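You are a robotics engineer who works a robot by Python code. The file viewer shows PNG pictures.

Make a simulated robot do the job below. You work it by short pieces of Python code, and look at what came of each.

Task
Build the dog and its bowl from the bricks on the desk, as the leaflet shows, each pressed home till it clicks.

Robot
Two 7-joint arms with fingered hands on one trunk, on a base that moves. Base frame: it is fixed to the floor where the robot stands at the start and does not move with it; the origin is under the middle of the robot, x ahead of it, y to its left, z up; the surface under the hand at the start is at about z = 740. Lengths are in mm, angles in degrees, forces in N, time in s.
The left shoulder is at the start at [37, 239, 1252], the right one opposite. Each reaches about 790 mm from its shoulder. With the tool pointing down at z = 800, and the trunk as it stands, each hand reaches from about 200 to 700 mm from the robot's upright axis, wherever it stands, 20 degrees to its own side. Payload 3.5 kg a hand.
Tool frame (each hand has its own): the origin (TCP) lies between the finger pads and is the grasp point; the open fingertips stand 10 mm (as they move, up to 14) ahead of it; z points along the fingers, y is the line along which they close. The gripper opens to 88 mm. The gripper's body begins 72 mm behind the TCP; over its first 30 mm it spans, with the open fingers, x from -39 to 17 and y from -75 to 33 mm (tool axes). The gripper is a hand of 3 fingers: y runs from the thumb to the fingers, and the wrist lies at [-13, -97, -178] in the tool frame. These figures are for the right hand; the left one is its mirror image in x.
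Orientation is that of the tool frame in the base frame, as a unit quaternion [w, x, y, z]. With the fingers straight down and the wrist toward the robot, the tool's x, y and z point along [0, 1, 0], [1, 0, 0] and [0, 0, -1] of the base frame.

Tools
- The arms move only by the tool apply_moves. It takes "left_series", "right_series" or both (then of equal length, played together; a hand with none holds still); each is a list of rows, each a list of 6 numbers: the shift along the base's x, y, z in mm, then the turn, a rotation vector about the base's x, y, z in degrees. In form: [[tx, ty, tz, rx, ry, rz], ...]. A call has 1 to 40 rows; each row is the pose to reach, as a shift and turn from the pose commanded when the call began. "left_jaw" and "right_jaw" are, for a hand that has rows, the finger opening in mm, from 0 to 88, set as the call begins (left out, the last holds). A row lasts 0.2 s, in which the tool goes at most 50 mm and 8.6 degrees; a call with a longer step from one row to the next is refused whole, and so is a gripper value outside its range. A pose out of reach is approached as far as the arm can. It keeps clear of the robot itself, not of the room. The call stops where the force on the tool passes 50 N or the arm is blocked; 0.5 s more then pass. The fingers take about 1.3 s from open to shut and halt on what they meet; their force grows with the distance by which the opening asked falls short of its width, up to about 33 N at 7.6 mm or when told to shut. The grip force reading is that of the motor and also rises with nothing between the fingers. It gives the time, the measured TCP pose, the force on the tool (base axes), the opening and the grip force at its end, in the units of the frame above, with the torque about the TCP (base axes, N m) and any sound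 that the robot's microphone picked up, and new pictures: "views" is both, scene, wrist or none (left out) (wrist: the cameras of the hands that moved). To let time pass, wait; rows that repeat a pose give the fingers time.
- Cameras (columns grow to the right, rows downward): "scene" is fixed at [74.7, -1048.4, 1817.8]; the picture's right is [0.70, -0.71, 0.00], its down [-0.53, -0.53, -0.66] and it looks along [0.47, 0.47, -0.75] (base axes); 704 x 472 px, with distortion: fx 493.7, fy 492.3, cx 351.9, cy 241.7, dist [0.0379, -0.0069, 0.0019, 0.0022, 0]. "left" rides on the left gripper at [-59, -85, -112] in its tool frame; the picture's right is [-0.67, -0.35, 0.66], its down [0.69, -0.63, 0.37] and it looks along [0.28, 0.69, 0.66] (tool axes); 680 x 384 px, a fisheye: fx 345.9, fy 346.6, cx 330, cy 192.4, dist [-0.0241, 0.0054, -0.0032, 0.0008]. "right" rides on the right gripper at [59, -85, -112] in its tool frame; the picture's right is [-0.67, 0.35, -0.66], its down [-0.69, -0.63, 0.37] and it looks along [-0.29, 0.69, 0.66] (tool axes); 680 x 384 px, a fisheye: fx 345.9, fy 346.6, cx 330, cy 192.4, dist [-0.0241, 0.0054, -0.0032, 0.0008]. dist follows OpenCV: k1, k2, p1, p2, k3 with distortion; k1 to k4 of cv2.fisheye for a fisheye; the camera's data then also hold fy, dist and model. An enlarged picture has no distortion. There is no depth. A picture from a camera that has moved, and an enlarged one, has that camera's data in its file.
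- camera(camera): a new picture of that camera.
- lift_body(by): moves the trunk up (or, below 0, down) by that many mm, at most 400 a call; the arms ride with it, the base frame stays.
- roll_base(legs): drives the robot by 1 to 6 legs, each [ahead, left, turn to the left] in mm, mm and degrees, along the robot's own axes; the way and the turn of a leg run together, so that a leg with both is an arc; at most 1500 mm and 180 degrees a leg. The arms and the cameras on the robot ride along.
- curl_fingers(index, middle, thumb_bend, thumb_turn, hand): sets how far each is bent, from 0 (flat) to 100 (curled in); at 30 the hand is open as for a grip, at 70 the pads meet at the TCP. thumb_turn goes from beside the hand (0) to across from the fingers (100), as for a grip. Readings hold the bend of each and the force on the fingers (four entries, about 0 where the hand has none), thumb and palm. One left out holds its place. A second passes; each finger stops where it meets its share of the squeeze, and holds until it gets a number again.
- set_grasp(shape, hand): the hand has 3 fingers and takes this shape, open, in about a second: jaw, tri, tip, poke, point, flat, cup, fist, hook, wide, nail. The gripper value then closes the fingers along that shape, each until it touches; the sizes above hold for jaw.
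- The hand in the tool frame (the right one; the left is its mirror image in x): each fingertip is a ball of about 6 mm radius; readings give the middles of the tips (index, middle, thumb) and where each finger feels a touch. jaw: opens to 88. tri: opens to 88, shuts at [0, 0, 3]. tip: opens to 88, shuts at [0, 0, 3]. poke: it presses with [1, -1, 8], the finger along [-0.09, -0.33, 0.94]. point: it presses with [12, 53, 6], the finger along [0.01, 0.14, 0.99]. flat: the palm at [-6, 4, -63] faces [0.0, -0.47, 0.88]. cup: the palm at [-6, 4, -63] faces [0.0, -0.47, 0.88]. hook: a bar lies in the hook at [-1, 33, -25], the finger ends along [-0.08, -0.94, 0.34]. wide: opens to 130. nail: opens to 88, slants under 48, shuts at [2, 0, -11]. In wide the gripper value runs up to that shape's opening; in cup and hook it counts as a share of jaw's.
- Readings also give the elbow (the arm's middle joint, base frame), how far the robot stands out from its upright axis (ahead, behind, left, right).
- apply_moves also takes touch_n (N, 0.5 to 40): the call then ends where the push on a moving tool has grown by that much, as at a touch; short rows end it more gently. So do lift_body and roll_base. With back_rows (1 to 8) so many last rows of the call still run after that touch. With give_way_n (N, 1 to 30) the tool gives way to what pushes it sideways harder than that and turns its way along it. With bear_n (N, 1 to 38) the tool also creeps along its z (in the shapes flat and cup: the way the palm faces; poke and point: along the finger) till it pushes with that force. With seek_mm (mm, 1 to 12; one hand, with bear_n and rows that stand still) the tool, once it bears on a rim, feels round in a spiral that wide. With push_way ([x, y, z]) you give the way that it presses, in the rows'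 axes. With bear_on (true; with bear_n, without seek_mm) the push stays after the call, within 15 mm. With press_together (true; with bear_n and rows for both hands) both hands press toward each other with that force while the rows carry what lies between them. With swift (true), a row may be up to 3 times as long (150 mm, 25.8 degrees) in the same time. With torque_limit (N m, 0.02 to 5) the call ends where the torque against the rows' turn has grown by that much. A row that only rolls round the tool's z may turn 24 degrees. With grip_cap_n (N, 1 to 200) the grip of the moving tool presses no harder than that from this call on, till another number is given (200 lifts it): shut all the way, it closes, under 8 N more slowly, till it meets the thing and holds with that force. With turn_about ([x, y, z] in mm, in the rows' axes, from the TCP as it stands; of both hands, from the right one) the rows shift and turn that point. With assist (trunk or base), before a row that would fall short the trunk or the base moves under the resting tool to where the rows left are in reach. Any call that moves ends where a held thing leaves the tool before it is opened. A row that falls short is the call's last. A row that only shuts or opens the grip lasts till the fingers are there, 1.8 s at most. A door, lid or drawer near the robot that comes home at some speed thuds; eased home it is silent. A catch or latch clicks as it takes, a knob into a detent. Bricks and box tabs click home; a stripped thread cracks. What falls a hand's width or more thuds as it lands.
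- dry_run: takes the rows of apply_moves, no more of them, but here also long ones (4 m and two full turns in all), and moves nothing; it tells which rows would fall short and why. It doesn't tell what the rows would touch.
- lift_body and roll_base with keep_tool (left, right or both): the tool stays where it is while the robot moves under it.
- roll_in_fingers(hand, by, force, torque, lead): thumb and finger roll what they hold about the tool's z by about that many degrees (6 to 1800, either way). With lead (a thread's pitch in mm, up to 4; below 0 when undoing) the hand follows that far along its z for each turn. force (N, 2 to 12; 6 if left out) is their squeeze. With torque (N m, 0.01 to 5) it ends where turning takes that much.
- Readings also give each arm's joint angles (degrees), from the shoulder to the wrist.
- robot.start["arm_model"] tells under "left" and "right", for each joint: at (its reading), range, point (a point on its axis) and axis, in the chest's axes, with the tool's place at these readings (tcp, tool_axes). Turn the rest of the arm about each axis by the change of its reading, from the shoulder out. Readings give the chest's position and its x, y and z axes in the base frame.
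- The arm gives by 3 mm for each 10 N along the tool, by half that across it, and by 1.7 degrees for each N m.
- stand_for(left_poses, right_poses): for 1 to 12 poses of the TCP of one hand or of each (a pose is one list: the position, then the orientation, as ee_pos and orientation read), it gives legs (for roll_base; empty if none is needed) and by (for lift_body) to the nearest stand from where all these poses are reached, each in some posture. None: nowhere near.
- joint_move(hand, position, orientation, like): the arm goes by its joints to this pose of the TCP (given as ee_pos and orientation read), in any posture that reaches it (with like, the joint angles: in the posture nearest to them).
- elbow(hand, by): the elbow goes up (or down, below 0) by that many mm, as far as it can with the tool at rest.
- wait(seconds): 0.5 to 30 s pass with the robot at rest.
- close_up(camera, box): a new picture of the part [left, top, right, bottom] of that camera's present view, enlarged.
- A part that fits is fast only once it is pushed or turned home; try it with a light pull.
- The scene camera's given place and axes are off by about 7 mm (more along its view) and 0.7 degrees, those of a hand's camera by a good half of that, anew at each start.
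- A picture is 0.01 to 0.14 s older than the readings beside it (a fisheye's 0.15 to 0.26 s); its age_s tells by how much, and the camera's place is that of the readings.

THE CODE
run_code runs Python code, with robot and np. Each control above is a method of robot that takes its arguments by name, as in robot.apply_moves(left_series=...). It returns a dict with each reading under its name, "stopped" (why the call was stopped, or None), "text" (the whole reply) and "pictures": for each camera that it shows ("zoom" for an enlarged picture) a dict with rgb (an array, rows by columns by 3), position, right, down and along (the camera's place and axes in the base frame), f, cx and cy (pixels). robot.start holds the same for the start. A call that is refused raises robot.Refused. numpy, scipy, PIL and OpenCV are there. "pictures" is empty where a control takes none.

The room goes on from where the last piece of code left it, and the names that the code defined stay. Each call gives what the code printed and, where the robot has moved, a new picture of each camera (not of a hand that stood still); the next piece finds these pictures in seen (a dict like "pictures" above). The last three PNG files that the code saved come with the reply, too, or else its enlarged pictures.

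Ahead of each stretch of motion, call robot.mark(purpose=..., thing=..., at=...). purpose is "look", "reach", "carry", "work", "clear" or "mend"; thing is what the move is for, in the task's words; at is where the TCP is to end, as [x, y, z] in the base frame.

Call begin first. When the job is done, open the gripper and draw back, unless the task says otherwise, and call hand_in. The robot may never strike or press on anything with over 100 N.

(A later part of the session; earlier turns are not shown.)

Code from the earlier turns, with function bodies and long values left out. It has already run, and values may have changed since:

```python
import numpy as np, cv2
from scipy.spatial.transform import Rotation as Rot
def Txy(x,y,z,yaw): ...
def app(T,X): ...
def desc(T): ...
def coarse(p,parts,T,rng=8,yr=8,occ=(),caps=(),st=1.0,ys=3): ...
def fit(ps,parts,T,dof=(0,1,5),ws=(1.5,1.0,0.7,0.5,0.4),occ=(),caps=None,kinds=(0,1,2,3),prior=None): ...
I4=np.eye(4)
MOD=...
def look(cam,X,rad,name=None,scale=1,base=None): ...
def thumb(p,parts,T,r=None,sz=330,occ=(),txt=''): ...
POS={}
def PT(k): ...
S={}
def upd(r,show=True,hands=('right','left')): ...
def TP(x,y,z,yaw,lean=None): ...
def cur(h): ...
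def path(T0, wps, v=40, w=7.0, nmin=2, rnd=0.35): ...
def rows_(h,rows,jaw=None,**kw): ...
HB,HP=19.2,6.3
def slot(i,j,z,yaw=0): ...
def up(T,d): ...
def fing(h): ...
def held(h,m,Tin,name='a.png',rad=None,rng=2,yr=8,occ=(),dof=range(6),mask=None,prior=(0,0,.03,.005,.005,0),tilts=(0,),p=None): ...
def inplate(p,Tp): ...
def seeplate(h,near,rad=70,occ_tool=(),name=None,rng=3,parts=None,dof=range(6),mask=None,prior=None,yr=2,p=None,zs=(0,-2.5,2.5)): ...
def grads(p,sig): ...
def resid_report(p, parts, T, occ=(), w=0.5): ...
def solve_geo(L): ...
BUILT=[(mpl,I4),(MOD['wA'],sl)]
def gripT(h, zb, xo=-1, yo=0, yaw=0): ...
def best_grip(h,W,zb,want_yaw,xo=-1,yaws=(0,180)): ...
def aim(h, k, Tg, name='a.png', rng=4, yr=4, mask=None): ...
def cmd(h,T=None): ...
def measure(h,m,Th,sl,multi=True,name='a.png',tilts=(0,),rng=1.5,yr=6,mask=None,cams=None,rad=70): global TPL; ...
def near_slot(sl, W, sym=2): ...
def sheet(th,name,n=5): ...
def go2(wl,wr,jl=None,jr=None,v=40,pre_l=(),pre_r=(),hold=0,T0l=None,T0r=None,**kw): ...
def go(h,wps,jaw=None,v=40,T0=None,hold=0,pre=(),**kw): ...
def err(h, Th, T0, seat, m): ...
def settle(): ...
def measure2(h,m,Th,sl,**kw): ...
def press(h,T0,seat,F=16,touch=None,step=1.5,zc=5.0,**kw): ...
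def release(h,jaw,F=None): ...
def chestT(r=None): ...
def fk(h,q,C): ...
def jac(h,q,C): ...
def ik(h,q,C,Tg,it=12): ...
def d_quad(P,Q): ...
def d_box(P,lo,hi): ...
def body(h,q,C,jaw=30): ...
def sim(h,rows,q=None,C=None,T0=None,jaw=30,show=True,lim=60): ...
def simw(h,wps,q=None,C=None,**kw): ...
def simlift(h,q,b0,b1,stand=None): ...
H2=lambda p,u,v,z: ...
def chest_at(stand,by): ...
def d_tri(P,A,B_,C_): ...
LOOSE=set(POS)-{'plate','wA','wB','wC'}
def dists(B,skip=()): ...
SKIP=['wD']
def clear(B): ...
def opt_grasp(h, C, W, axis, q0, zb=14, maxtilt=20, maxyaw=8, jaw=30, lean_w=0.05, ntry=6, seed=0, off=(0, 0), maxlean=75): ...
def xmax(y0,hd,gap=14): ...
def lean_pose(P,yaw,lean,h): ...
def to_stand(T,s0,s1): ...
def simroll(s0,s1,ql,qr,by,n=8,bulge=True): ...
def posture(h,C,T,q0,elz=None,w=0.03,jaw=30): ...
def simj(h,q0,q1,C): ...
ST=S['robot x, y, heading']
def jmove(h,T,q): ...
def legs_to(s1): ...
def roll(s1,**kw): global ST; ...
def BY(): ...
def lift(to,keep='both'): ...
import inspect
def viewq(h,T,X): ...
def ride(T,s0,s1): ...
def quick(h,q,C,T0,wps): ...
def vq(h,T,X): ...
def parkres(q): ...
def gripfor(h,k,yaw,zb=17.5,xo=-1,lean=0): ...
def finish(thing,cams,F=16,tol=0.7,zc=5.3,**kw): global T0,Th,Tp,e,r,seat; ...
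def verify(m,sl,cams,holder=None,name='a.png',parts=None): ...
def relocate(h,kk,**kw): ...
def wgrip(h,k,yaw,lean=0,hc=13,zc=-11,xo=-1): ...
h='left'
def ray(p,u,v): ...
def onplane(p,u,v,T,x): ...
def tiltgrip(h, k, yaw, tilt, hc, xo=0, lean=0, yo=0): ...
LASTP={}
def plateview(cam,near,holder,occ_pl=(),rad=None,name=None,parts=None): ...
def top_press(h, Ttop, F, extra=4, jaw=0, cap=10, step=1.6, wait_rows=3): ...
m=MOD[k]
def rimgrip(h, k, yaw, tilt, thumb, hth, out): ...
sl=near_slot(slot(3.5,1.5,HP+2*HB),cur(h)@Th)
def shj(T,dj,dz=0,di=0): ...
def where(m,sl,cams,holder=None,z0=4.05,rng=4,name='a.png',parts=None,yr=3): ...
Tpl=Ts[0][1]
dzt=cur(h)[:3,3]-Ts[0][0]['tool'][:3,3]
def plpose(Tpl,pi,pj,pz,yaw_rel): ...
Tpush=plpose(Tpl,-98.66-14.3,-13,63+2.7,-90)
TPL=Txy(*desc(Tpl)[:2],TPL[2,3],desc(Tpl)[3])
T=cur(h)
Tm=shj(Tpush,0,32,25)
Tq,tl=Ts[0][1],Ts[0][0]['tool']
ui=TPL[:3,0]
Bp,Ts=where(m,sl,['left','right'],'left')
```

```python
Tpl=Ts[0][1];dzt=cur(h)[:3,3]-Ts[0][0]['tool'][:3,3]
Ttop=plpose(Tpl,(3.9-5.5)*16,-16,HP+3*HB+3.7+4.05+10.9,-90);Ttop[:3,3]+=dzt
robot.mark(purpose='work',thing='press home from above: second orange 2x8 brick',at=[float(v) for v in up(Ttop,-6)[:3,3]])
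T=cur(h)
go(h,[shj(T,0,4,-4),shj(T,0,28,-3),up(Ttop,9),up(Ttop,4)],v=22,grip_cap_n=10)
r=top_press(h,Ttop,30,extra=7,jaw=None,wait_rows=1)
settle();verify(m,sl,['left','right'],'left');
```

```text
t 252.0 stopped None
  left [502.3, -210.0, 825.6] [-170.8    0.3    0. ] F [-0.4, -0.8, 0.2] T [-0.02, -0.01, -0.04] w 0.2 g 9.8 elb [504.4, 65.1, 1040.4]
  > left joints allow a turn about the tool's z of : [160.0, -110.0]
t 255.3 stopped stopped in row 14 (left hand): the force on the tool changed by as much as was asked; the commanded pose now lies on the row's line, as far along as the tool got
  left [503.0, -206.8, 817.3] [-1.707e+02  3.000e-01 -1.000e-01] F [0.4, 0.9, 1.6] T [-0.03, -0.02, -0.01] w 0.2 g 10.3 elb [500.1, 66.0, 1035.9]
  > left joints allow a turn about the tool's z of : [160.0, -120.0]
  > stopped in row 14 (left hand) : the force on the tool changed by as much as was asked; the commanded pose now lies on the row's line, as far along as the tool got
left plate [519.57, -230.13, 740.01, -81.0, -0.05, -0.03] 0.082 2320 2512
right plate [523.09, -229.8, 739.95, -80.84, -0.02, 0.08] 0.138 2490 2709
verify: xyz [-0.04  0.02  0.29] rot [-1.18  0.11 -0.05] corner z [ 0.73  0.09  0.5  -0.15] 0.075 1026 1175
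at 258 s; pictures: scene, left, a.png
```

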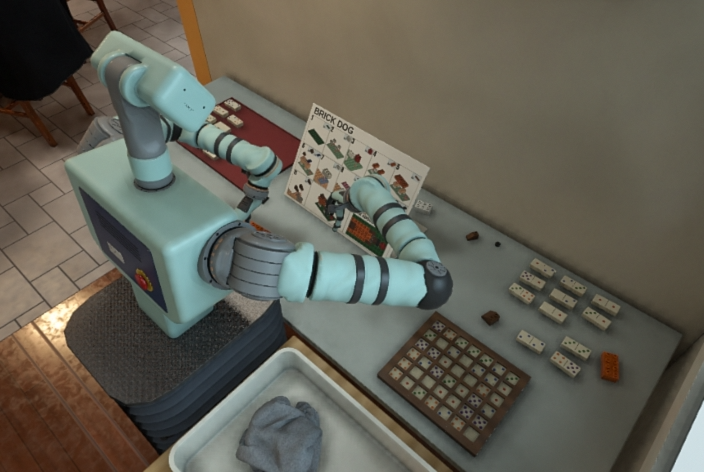

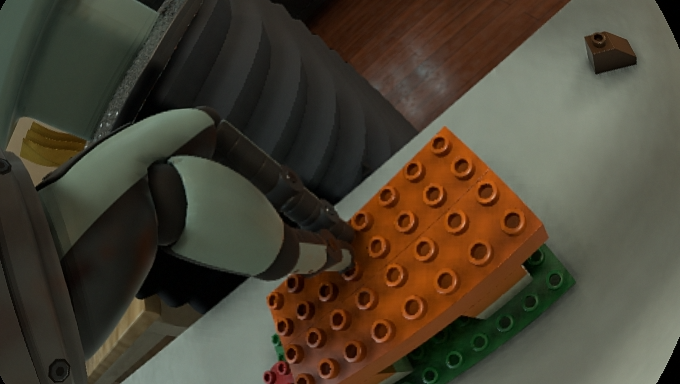

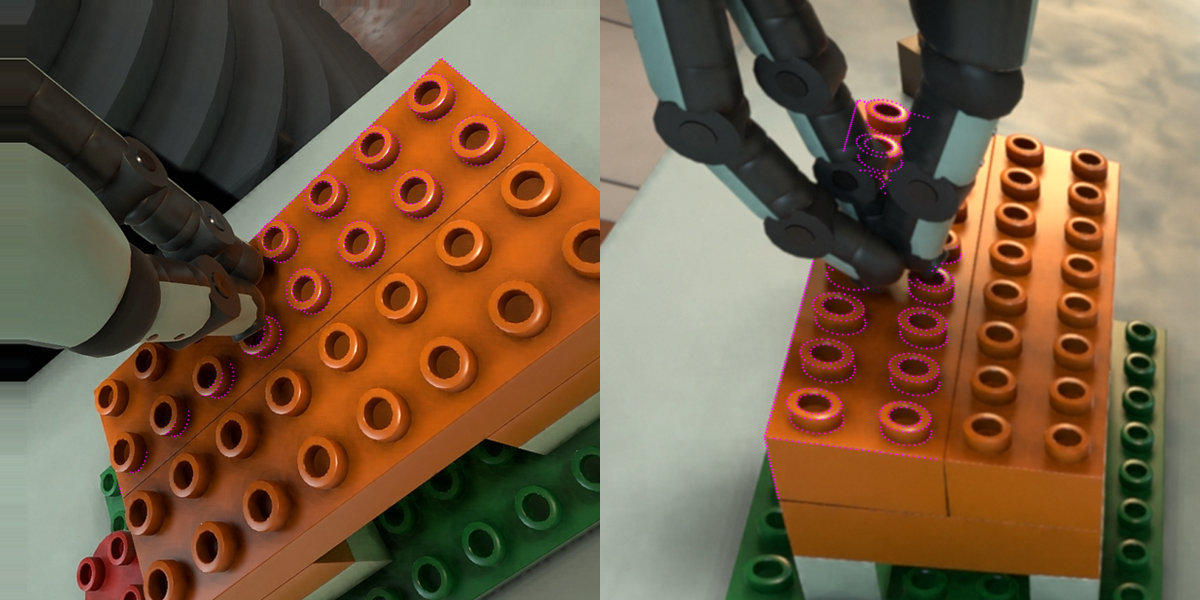

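```python
Tpl=LASTP['left']
Ttop=plpose(Tpl,(3.4-5.5)*16,-20.5,HP+3*HB+0.6+4.05+10.9,-90);Ttop[:3,3]+=dzt
robot.mark(purpose='work',thing='press home: outer edge of second orange 2x8 brick',at=[float(v) for v in up(Ttop,-3)[:3,3]])
T=cur(h);d=Ttop[:3,3]-T[:3,3];print(d.round(1))
rows=[[0,0,4],[d[0]*.5,d[1]*.5,5.5],[d[0],d[1],4.5]]+[[d[0],d[1],3-1.6*i] for i in range(14)]
r=rows_(h,rows,touch_n=33)
settle();verify(m,sl,['left','right'],'left');
```

```text
[-5.5  6.7  0.1]
t 261.5 stopped stopped in row 17 (left hand): the force on the tool changed by as much as was asked; the commanded pose now lies on the row's line, as far along as the tool got
  left [496.2, -201.6, 815.3] [-171.1   -0.3    0.4] F [1.2, 0.5, 5.7] T [0.0, -0.03, 0.04] w 0.2 g 10.4 elb [498.6, 72.4, 1034.9]
  > left joints allow a turn about the tool's z of : [160.0, -120.0]
  > heard : click
  > stopped in row 17 (left hand) : the force on the tool changed by as much as was asked; the commanded pose now lies on the row's line, as far along as the tool got
left plate [519.17, -231.41, 738.54, -81.23, 0.04, 0.08] 0.075 2045 2250
right plate [525.43, -230.26, 740.59, -81.32, 0.03, 0.06] 0.139 2527 2755
verify: xyz [-0.03  0.18 -0.02] rot [ 0.46  0.05 -0.04] corner z [-0.09  0.16 -0.2   0.05] 0.068 1163 1244
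at 262 s; pictures: scene, left, a.png
```

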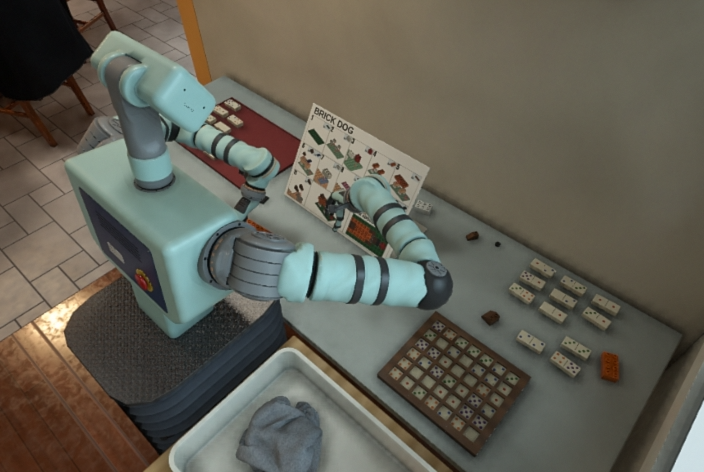

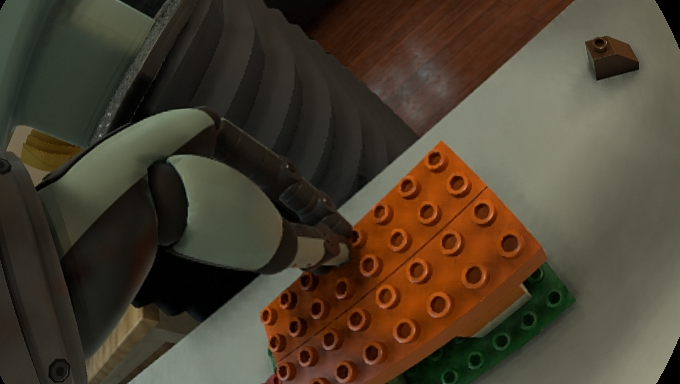

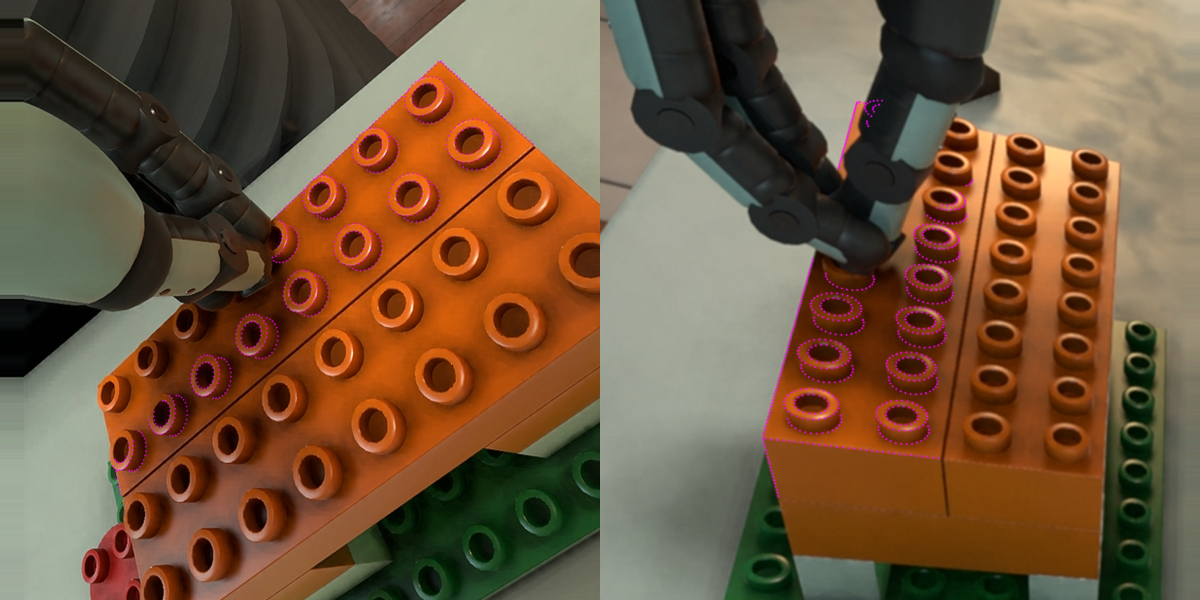

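```python
BUILT.append((m,sl));LOOSE.discard('L2')
d=desc(LASTP['left']);d2=desc(LASTP['right']);TPL=Txy((d[0]+d2[0])/2,(d[1]+d2[1])/2,TPL[2,3],(d[3]+d2[3])/2);print(desc(TPL))
print(MOD['tail'].__dict__['kind'],MOD['tail'].studs,MOD['tail'].planes,MOD['blue'].h)
ql=np.array(S['left_joint angles'],float);qr=np.array(S['right_joint angles'],float);SKIP[:]=['tail','blue']
def gripat(h,k,yaw,pt,lean=0,xo=-1.5,tilt=0,zc=3.0):
    # contact centre (tool xo,0,zc) on the piece's point pt
    Tt=tiltgrip(h,k,yaw,tilt,0,lean=lean)[1];W=PT(k)
    Tt[:3,3]=app(W,pt)-Tt[:3,:3]@np.array([xo if h=='right' else -xo,0,zc])
    return np.linalg.inv(Tt)@W,Tt
Z3=HP+3*HB
for by in(-80,-20):
    C=chest_at(ST,by);print('by',by)
    Tg,Tt=gripat('right','tail',POS['tail'][2]-90,[-5.5,0,14.5])
    q,_,_=simw('right',[TP(700,-620,880,25),up(Tt,40),Tt],qr,jaw=46,lim=30)
    T1=up(Tt,by+80);q,_=ik('right',q,C,T1,30)
    seat=TPL@slot(0.5,2.5,Z3)@np.linalg.inv(Tg);print(desc(seat))
    q,_,_=simw('right',[TP(760,-760,850,5),TP(640,-520,870,90),TP(545,-280,880,160),up(seat,40),seat],q,C,jaw=30,lim=30)
    for ln in(0,15):
        Tg,Tt=gripat('left','blue',POS['blue'][2]+180,[0,0,7.5],lean=ln)
        T=cur('left')
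        q,_,_=simw('left',[up(T,40),TP(540,0,860,-90),TP(540,200,840,-10),up(Tt,40),Tt],ql,jaw=76,lim=30)
        T1=up(Tt,by+80);q,_=ik('left',q,C,T1,30)
        sl=near_slot(slot(6.5,2.5,Z3,90),PT('blue'));
        sl=max([sl,sl@Txy(0,0,0,180)],key=lambda s:(TPL@s@np.linalg.inv(Tg))[0,1]);seat=TPL@sl@np.linalg.inv(Tg);print(desc(seat))
        q,_,_=simw('left',[TP(510,360,850,65),TP(600,50,870,30),up(seat,45),seat],q,C,jaw=60,lim=30)
```

```text
[522.3, -230.83, 739.9, -81.27, 0.0, 0.0]
slope [[-8. -8.]
 [-8.  8.]] [(array([0., 1., 0.]), 15.74), (array([ 0., -1.,  0.]), 15.74), (array([ 0.,  0., -1.]), np.float64(0.0)), (array([ 1.,  0., -0.]), np.float64(15.74)), (array([0.63092659, 0.        , 0.77584254]), np.float64(14.896176710856638)), (array([0., 0., 1.]), np.float64(19.2)), (array([-1.,  0., -0.]), np.float64(15.74))] 6.3
by -80
right ikerr 0.1 elbow [ 451. -845. 1075.] wrist [ 699. -818.  934.] q [ 36.  71. -55.  74.  60. -35.  56.] {'dice': (17, 'finger')}
[509.56, -147.81, 821.3, -81.28, 0.0, 180.0]
right ikerr 548.2 elbow [ 390. -334. 1363.] wrist [ 548. -565. 1300.] q [ 169.  -22.  146.  140.  -46. -109.  171.] {'dice': (23, 'finger'), 'build': (-4, 'finger')}
left ikerr 769.8 elbow [ 359.  183. 1156.] wrist [457. 326. 927.] q [  49.   89. -113.   65. -137.   16.  -64.] {'build': (3, 'finger')}
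[524.95, -248.13, 814.3, 98.72, 0.0, 180.0]
left ikerr 97.8 elbow [ 532. -300. 1255.] wrist [ 427. -250.  992.] q [ 129.  -11. -142.  136. -163.   74.   -1.] {'build': (-2, 'finger')}
left ikerr 334.5 elbow [ 228.  168. 1056.] wrist [413. 340. 918.] q [ -14.   69.   -2.   62. -131.   30. -126.] {'br': (29, 'finger'), 'build': (3, 'finger')}
[524.83, -247.31, 814.59, 98.72, 15.0, 180.0]
left ikerr 131.0 elbow [ 496. -341. 1243.] wrist [ 407. -223.  996.] q [ 133.  -22. -146.  141. -163.   82.   37.] {'build': (23, 'finger')}
by -20
right ikerr 0.1 elbow [ 451. -845. 1075.] wrist [ 699. -818.  934.] q [ 36.  71. -55.  74.  60. -35.  56.] {'dice': (17, 'finger')}
[509.56, -147.81, 821.3, -81.28, 0.0, 180.0]
right ikerr 621.5 elbow [ 360. -335. 1432.] wrist [ 512. -572. 1370.] q [ 169.  -22.  146.  143.  -37. -111.  171.] {'desk': (18, 'camera')}
left ikerr 769.8 elbow [ 359.  183. 1156.] wrist [457. 326. 927.] q [  49.   89. -113.   65. -137.   16.  -64.] {'build': (3, 'finger')}
[524.95, -248.13, 814.3, 98.72, 0.0, 180.0]
left ikerr 120.5 elbow [ 524. -299. 1260.] wrist [ 416. -266.  995.] q [ 114.  -16. -146.  124. -163.   72.   -1.] {'build': (-5, 'finger')}
left ikerr 334.5 elbow [ 228.  168. 1056.] wrist [413. 340. 918.] q [ -14.   69.   -2.   62. -131.   30. -126.] {'br': (29, 'finger'), 'build': (3, 'finger')}
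[524.83, -247.31, 814.59, 98.72, 15.0, 180.0]
left ikerr 151.0 elbow [ 504. -322. 1256.] wrist [ 390. -256. 1000.] q [ 117.  -22. -146.  128. -163.   78.   31.] {'build': (9, 'finger')}
at 262 s; pictures: none, as the robot has not moved
```

```python
src=inspect.getsource(path).replace("    A=np.c_[np.array(P)-T0[:3,3],np.array(Q)]\n","""    for i_ in range(1,len(Q)):
        n_=np.linalg.norm(Q[i_])
        if n_>1e-6: Q[i_]=min([Q[i_],Q[i_]*(n_-360)/n_],key=lambda c:np.linalg.norm(c-Q[i_-1]))
    A=np.c_[np.array(P)-T0[:3,3],np.array(Q)]
""")
exec(src)
for by in(-80,-20):
    C=chest_at(ST,by);print('by',by)
    Tg,Tt=gripat('right','tail',POS['tail'][2]-90,[-5.5,0,14.5])
    q,_,_=simw('right',[TP(700,-620,880,25),up(Tt,40),Tt],qr,jaw=46,lim=30)
    T1=up(Tt,by+80);q,_=ik('right',q,C,T1,30)
    seat=TPL@slot(0.5,2.5,Z3)@np.linalg.inv(Tg)
    q,_,_=simw('right',[TP(780,-770,850,5),TP(660,-520,870,90),TP(545,-280,880,160),up(seat,40),seat],q,C,jaw=30,lim=30)
    for ln in(0,-15):
        Tg,Tt=gripat('left','blue',POS['blue'][2]+180,[0,0,7.5],lean=ln)
        T=cur('left')
        q,_,_=simw('left',[up(T,40),TP(560,0,860,-100),TP(560,200,840,-10),up(Tt,40),Tt],ql,jaw=76,lim=30)
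        T1=up(Tt,by+80);q,_=ik('left',q,C,T1,30)
        sl=near_slot(slot(6.5,2.5,Z3,90),PT('blue'));
        sl=max([sl,sl@Txy(0,0,0,180)],key=lambda s:(TPL@s@np.linalg.inv(Tg))[0,1]);seat=TPL@sl@np.linalg.inv(Tg)
        q,_,_=simw('left',[TP(520,360,850,65),TP(620,50,870,30),up(seat,45),seat],q,C,jaw=60,lim=30)
```

```text
by -80
right ikerr 0.1 elbow [ 451. -845. 1075.] wrist [ 699. -818.  934.] q [ 36.  71. -55.  74.  60. -35.  56.] {'dice': (17, 'finger')}
right ikerr 0.1 elbow [ 532. -391. 1065.] wrist [ 603. -121.  999.] q [  81.  -18.  -77.   43.  140. -112.  -75.] {'dice': (24, 'finger'), 'build': (4, 'finger')}
left ikerr 203.9 elbow [ 418.  163. 1168.] wrist [498. 307. 932.] q [  72.   80. -146.   65.  163.   10.   16.] {'tray': (15, 'finger'), 'build': (5, 'finger')}
left ikerr 267.2 elbow [ 577.  -27. 1093.] wrist [ 427. -250.  992.] q [  79.   32. -112.  138.  158.  126.  -86.] {'tray': (15, 'finger'), 'build': (-2, 'finger')}
left ikerr 239.7 elbow [ 444.  150. 1195.] wrist [560. 230. 945.] q [  84.   78. -146.   79.  163.   33.  -45.] {'tray': (24, 'finger'), 'build': (5, 'finger')}
left ikerr 166.8 elbow [ 583.  -68. 1080.] wrist [ 434. -297.  989.] q [  78.   24. -107.  131.  159.  144. -107.] {'tray': (23, 'finger'), 'build': (-3, 'finger')}
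by -20
right ikerr 0.1 elbow [ 451. -845. 1075.] wrist [ 699. -818.  934.] q [ 36.  71. -55.  74.  60. -35.  56.] {'dice': (17, 'finger')}
right ikerr 98.6 elbow [ 499. -386. 1116.] wrist [ 670. -187. 1000.] q [  75.  -22.  -83.   14.  141. -109.  -94.] {'build': (4, 'finger')}
left ikerr 203.9 elbow [ 418.  163. 1168.] wrist [498. 307. 932.] q [  72.   80. -146.   65.  163.   10.   16.] {'tray': (15, 'finger'), 'build': (5, 'finger')}
left ikerr 174.4 elbow [ 551.  -31. 1132.] wrist [ 427. -250.  992.] q [  72.   29. -117.  126.  160.  112.  -79.] {'build': (-2, 'finger')}
left ikerr 239.7 elbow [ 444.  150. 1195.] wrist [560. 230. 945.] q [  84.   78. -146.   79.  163.   33.  -45.] {'tray': (24, 'finger'), 'build': (5, 'finger')}
left ikerr 163.8 elbow [ 548.  -61. 1108.] wrist [ 434. -297.  989.] q [  69.   23. -111.  119.  160.  130. -102.] {'build': (-3, 'finger')}
at 262 s; pictures: none, as the robot has not moved
```

```python
C=chestT();print(ql)
Tg,Tt=gripat('left','blue',POS['blue'][2]+180,[0,0,7.5]);T=cur('left')
for wp in([up(T,30),TP(590,-130,840,-90),TP(640,-20,820,0),TP(580,200,810,50),up(Tt,40),Tt],[up(T,30),TP(560,-130,850,-90),TP(600,-40,830,-10),TP(580,120,800,45),up(Tt,40),Tt]):
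    q,_,_=simw('left',wp,ql,jaw=76,lim=30)
qb=posture('left',C,up(Tt,40),np.array([36,65,-55,60,60,-45,56.]),jaw=76)
q1,_=ik('left',ql,C,up(T,45),20);simj('left',q1,qb,C)
q,_,_=simw('left',[Tt],qb,jaw=76,lim=30)
for by in(-80,-20):
    C_=chest_at(ST,by);q2,_=ik('left',q,C_,up(Tt,by+80),30)
    sl=near_slot(slot(6.5,2.5,Z3,90),PT('blue'));sl=max([sl,sl@Txy(0,0,0,180)],key=lambda s:(TPL@s@np.linalg.inv(Tg))[0,1]);seat=TPL@sl@np.linalg.inv(Tg)
    simw('left',[TP(530,360,830,65),TP(620,30,850,25),up(seat,45),seat],q2,C_,jaw=60,lim=30)
```

```text
[  53.9   47.7  -70.1  117.3  130.4 -108.3  -62.6]
left ikerr 0.2 elbow [ 258.  176. 1071.] wrist [457. 326. 927.] q [ -6.  74. -13.  64.  57. -45.  82.] {'build': (5, 'finger')}
left ikerr 0.2 elbow [ 254.  172. 1061.] wrist [457. 326. 927.] q [ -7.  71.  -8.  64.  56. -47.  80.] {'br': (24, 'finger'), 'build': (5, 'finger')}
left posture [ 10.  94. -55.  71.  65. -31.  99.] miss 0.0 elbow [ 296.  191. 1163.] {}
left joint path [[496.0, -202.0, 861.0], [526.0, -146.0, 813.0], [543.0, -70.0, 765.0], [550.0, 29.0, 726.0], [544.0, 152.0, 708.0], [525.0, 288.0, 727.0], [498.0, 415.0, 789.0]] {'desk': (5, 'hand'), 'tray': (-10, 'finger'), 'tile': (32, 'finger'), 'br': (18, 'finger'), 'ear1': (52, 'finger'), 'build': (-9, 'finger')}
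left ikerr 0.1 elbow [ 301.  189. 1126.] wrist [457. 326. 927.] q [ 11.  87. -55.  65.  61. -30.  98.] {}
left ikerr 25.7 elbow [416.  30. 929.] wrist [ 427. -250.  992.] q [  31.   34.  -72.  138.   50. -142.  142.] {'build': (-1, 'finger')}
left ikerr 0.1 elbow [373.  32. 983.] wrist [ 427. -250.  992.] q [  24.   34.  -73.  126.   31. -118.  126.] {'build': (-1, 'finger')}
at 262 s; pictures: none, as the robot has not moved
```

```python
TgR,TtR=gripat('right','tail',POS['tail'][2]-90,[-5.5,0,14.5])
TgL,TtL=gripat('left','blue',POS['blue'][2]+180,[0,0,7.5]);T=cur('left')
for P,yw,ln in(((580,150,840),30,0),((580,130,840),10,30),((600,120,840),0,35)):
    print(vq('left',lean_pose(P,yw,ln,'left'),app(TPL,[[-80,0,70],[0,0,60]])).round().tolist())
robot.mark(purpose='reach',thing='brown 2x2 slope (tail) and blue 2x4 plate',at=[float(v) for v in TtR[:3,3]])
rows_('left',[[0,0,8],[0,0,18]])
T=cur('left')
wl=[up(T,15),TP(590,-130,840,-90),TP(640,-20,820,0),TP(580,200,810,50),up(TtL,30)]
wr=[TP(700,-620,880,25),up(TtR,60),up(TtR,32)]
simw('left',wl,jaw=76,lim=40);simw('right',wr,jaw=46,lim=40)
go2(wl,wr,jl=78,jr=46);settle()
T0R,TtR=aim('right','tail',TgR,name='s.png',rng=6,yr=6)
T0L,TtL=aim('left','blue',TgL,name='l.png',rng=8,yr=6);fing('left')
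```

```text
[[929.0, 232.0, 253.0], [955.0, 167.0, 325.0]]
[[747.0, 210.0, 314.0], [761.0, 178.0, 389.0]]
[[711.0, 205.0, 327.0], [717.0, 172.0, 403.0]]
t 262.9 stopped None
  left [496.5, -200.4, 833.3] [-171.1    0.2    0. ] F [0.4, 0.4, -0.1] T [0.01, 0.0, -0.02] w 0.2 g 9.9 elb [501.4, 71.3, 1047.5]
  > left joints allow a turn about the tool's z of : [150.0, -110.0]
left ikerr 0.2 elbow [ 251.  184. 1099.] wrist [457. 326. 957.] q [-11.  79. -11.  69.  61. -47.  85.] {'tray': (39, 'finger'), 'br': (24, 'finger'), 'build': (20, 'finger')}
right ikerr 0.1 elbow [ 446. -853. 1097.] wrist [ 699. -818.  966.] q [ 37.  75. -55.  79.  64. -38.  57.] {'dice': (32, 'finger')}
t 273.2 stopped None
  left [497.3, 416.2, 778.8] [73.   0.2 -0.1] F [-0.5, -0.1, 0.6] T [-0.02, 0.01, -0.03] w 78.9 g 0.0 elb [243.8, 185.4, 1092.8]
  right [795.8, -825.7, 788.7] [-12.2   0.1  -0.2] F [-0.4, -0.7, -0.2] T [0.01, -0.01, 0.03] w 44.2 g 0.1 elb [443.9, -850.9, 1096.3]
  > left joints allow a turn about the tool's z of : [20.0, -80.0]
  > right joints allow a turn about the tool's z of : [110.0, 0.0]
tail [797.87, -820.87, 739.7, 77.81, 0.0, 0.0] d [0.23 0.94 0.98] 0.048 273 285
blue [494.73, 414.04, 739.58, -107.0, 0.0, 0.0] d [-1.36 -1.28  0.86] 0.074 583 606
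  tips [[-4.8, 45.5, 3.7], [9.0, 45.6, 3.8], [-0.1, -45.4, 3.1]] touch [[-3.5, 3.1, 6.0], None, None] ff [0.0, 0.1, 0.1, 0.0, 0.0, 0.0] bend [34.0, 35.0, 33.0, 98.0]
at 274 s; pictures: scene, right, left, s.png, l.png
```

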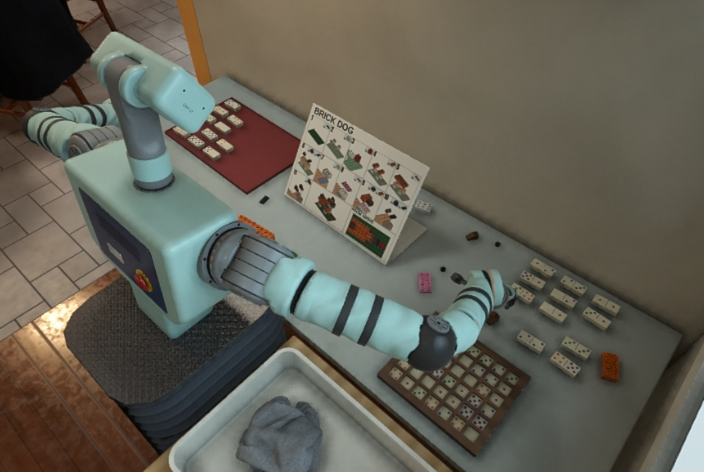

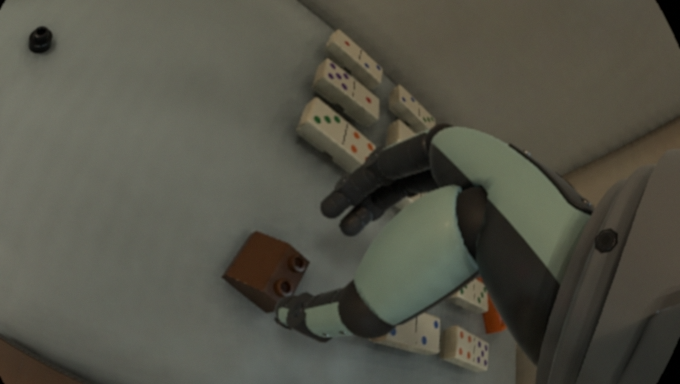

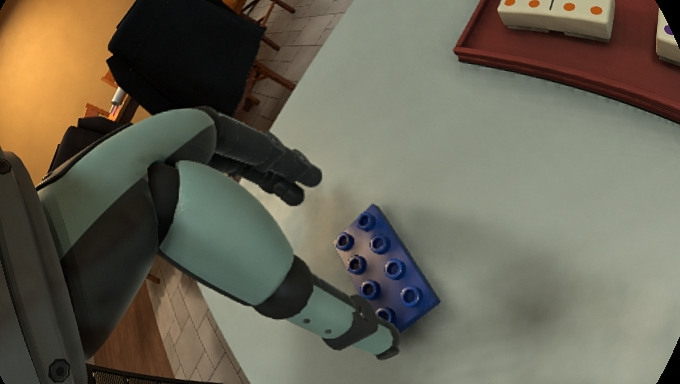

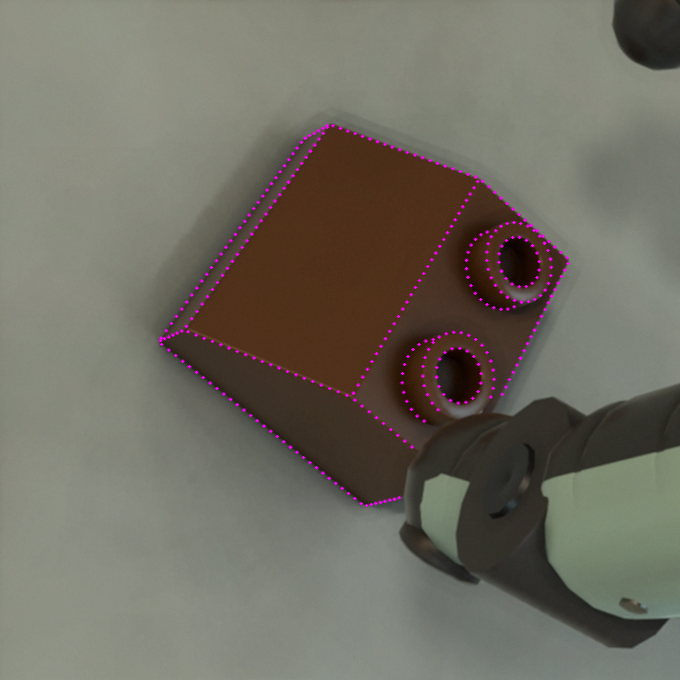

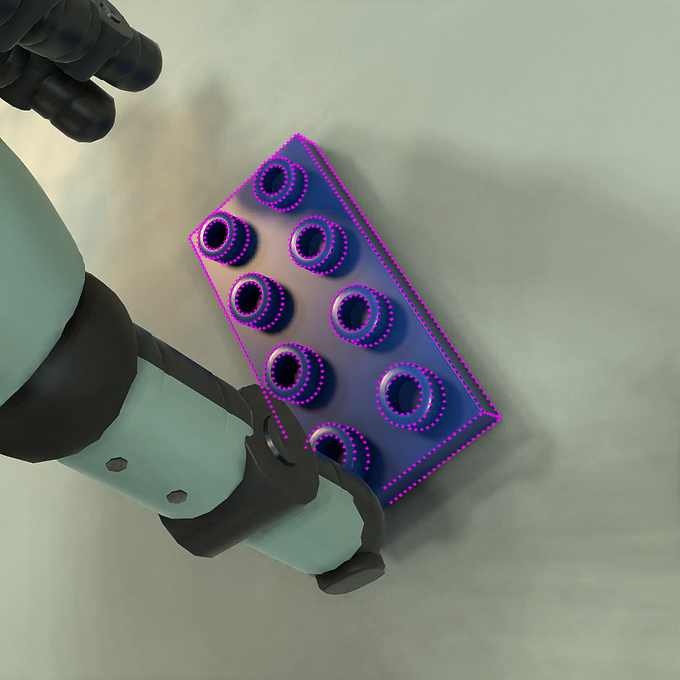

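```python
relocate('right','e1',rng=6,yr=0,dof=(0,1,2))
go2([up(TtL,-0.3)],[TtR],T0l=T0L,T0r=T0R,v=16,jl=72);settle();fing('left');print(S['left_ft_force'],S['left_mean force'])
look('left',app(cur('left'),[0,0,6]),55,'l.png',2);
```

```text
right e1 [839.47, -637.32, 736.73, 23.48, 0.0, 0.0] d [ 2.53  2.05 -2.  ] 0.114 97 119
t 275.5 stopped None
  left [497.1, 412.7, 749.8] [72.9 -0.1 -0.1] F [-0.3, -0.3, 3.5] T [0.09, -0.06, -0.01] w 70.2 g 0.0 elb [249.6, 177.4, 1067.9]
  right [796.1, -825.8, 756.8] [-12.2   0.1  -0.2] F [-0.5, -0.1, -0.7] T [0.0, -0.02, 0.0] w 44.2 g 0.1 elb [446.3, -845.5, 1074.2]
  > left_touch : [None, [7.9, 43.5, 10.4], None]
  > left joints allow a turn about the tool's z of : [20.0, -70.0]
  > right joints allow a turn about the tool's z of : [110.0, 0.0]
  tips [[-5.1, 42.1, 3.0], [9.5, 41.7, 2.4], [0.2, -41.8, 1.6]] touch [None, [8.6, 43.7, 10.2], None] ff [0.0, 2.7, 0.0, 0.0, 0.0, 0.1] bend [37.0, 38.0, 38.0, 98.0]
[-0.4, -0.9, 2.4] [0.32, -1.12, 3.07]
at 276 s; pictures: scene, right, left, l.png
```

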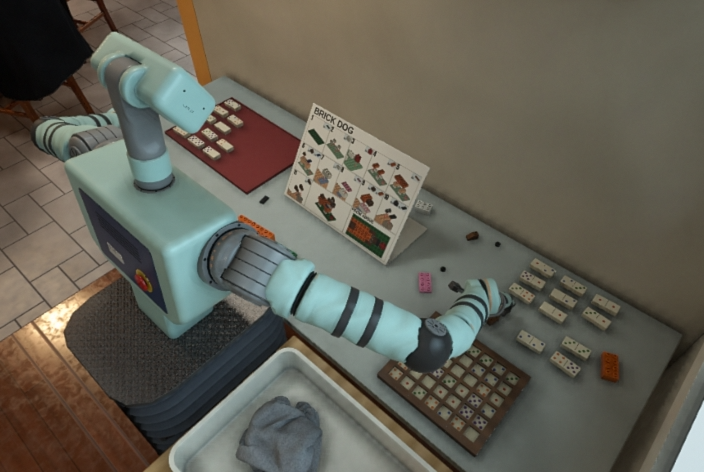

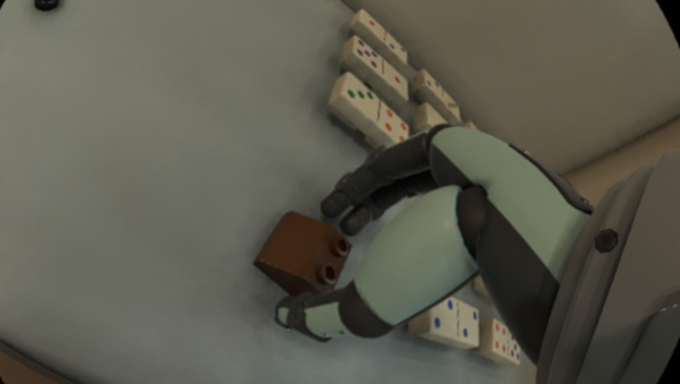

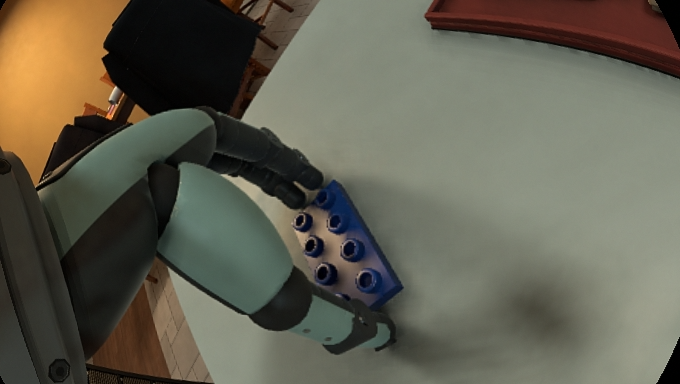

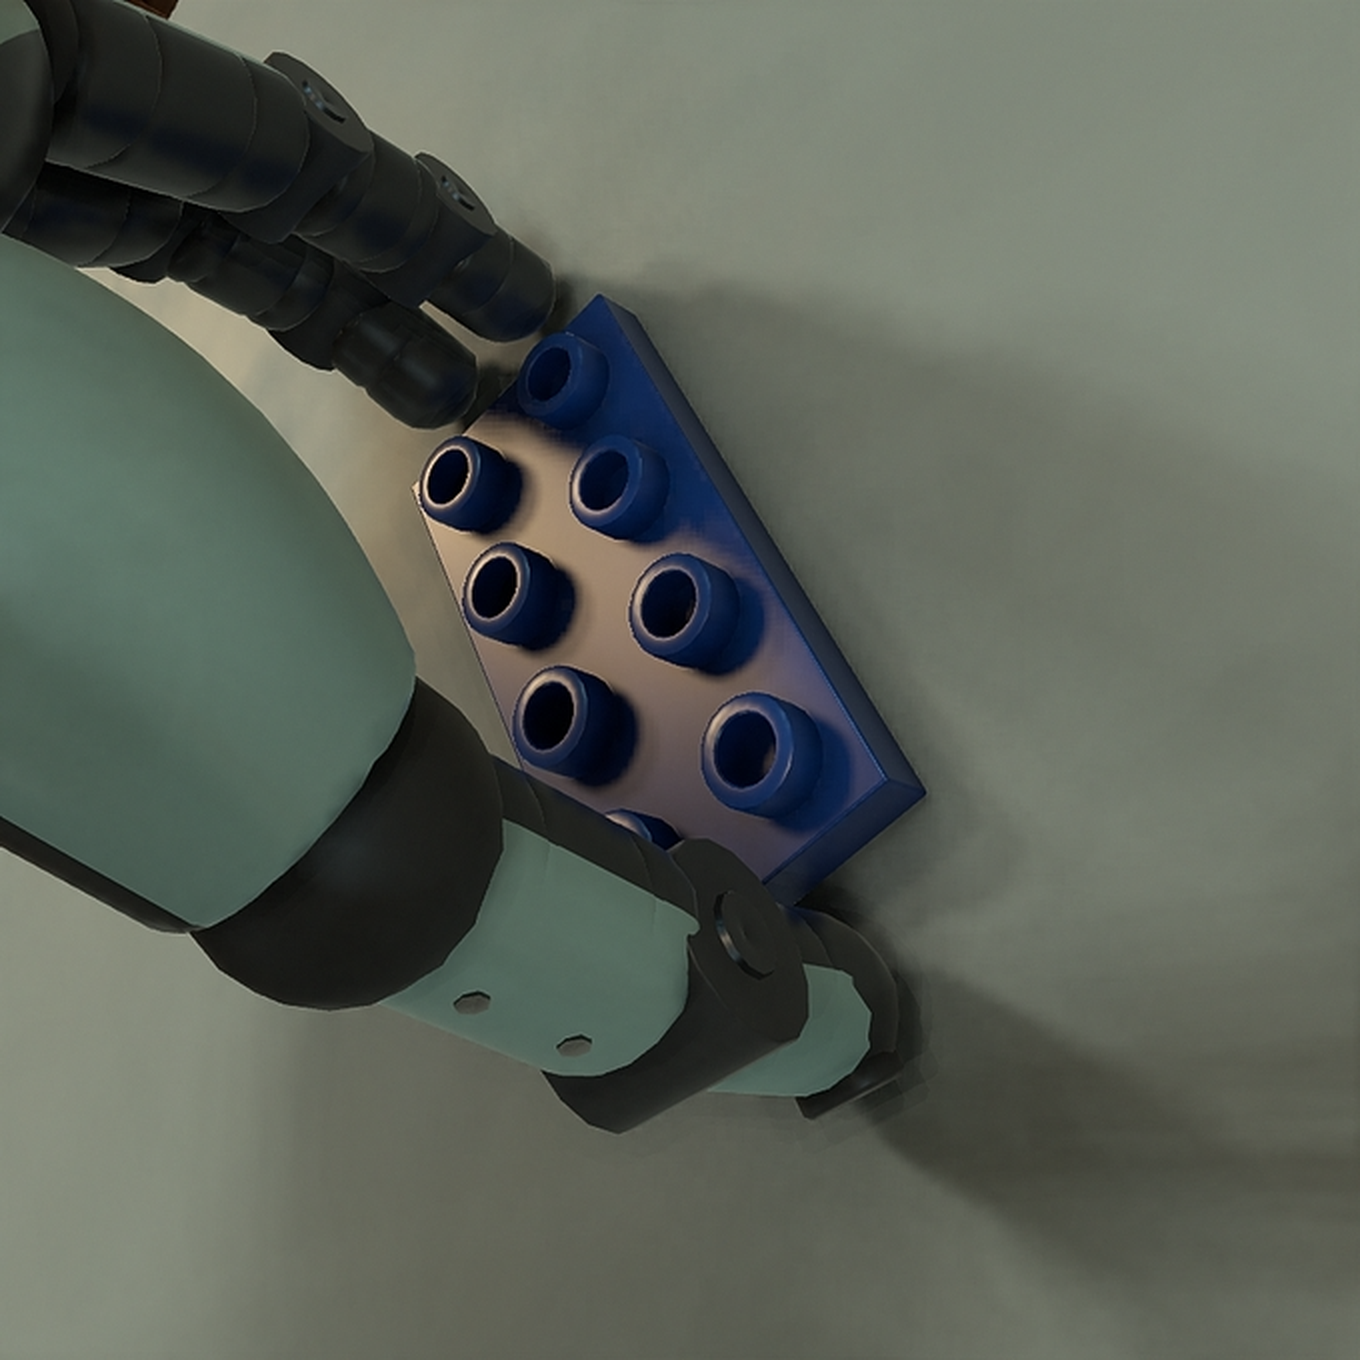

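```python
rv=list(-1.7*cur('left')[:3,0])
r=upd(robot.apply_moves(left_series=[[0,0,-1.1,*rv],[0,0,-1.1,*rv]],right_series=[[0.]*6,[0.]*6],left_jaw=0,right_jaw=0,grip_cap_n=11));settle();fing('left');fing('right')
ThL,_=held('left',MOD['blue'],TgL,name='l.png',yr=6)
print('tips in piece',app(np.linalg.inv(ThL),np.array(S['left_fingertips'])).round(1))
ThR,_=held('right',MOD['tail'],TgR,name='s.png',yr=6)
print('tips in piece',app(np.linalg.inv(ThR),np.array(S['right_fingertips'])).round(1))
```

```text
t 276.8 stopped None
  right [796.0, -825.8, 756.7] [-12.2   0.2  -0. ] F [-0.7, 0.1, 0.0] T [0.01, -0.01, 0.03] w 30.6 g 0.6 elb [446.2, -844.9, 1076.6]
  left [496.9, 411.9, 749.9] [72.9 -1.7  0. ] F [-0.7, -1.5, 6.5] T [-0.17, 0.08, -0.02] w 56.7 g 6.2 elb [247.9, 177.7, 1070.8]
  > left_touch : [[-6.1, 29.1, 5.3], [8.7, 30.5, 4.8], [-2.2, -39.9, 5.2]]
  > right_touch : [[4.9, 16.0, 2.5], [-8.8, 15.8, 3.4], [-0.3, -15.5, 3.4]]
  > left joints allow a turn about the tool's z of : [20.0, -70.0]
  > right joints allow a turn about the tool's z of : [110.0, 0.0]
  tips [[-4.5, 31.5, 3.4], [9.4, 32.9, 2.9], [-0.1, -37.4, 2.1]] touch [[-4.2, 29.4, 5.6], [9.5, 29.7, 6.7], [0.7, -33.4, 2.6]] ff [6.5, 2.6, 0.0, 0.0, 11.2, 0.0] bend [46.0, 45.0, 44.0, 99.0]
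  tips [[5.1, 20.1, 3.1], [-8.8, 20.6, 3.0], [-0.5, -18.7, 1.6]] touch [[5.0, 17.2, 3.3], [-9.0, 16.9, 3.0], [0.6, -14.5, 2.6]] ff [5.5, 2.6, 0.0, 0.1, 8.0, 0.0] bend [57.0, 57.0, 57.0, 100.0]
held: world [493.94, 411.03, 740.51, -107.48, 0.21, -0.21] tool [2.2, -0.84, 11.08, -89.7, 1.76, 179.74] 0.067 464 506 0.0543
tips in piece [[-32.1   6.5   8.7]
 [-33.4  -7.4   9.2]
 [ 36.8   2.5   7.9]]
held: world [799.32, -820.54, 741.13, 77.31, -0.6, 0.69] tool [4.49, 0.75, 17.61, 0.51, 0.58, -179.27] 0.04 213 224 0.0532
tips in piece [[  0.9 -19.2  14.7]
 [-13.  -19.8  15. ]
 [ -5.   19.6  15.8]]
at 277 s; pictures: scene, right, left, l.png, s.png
```

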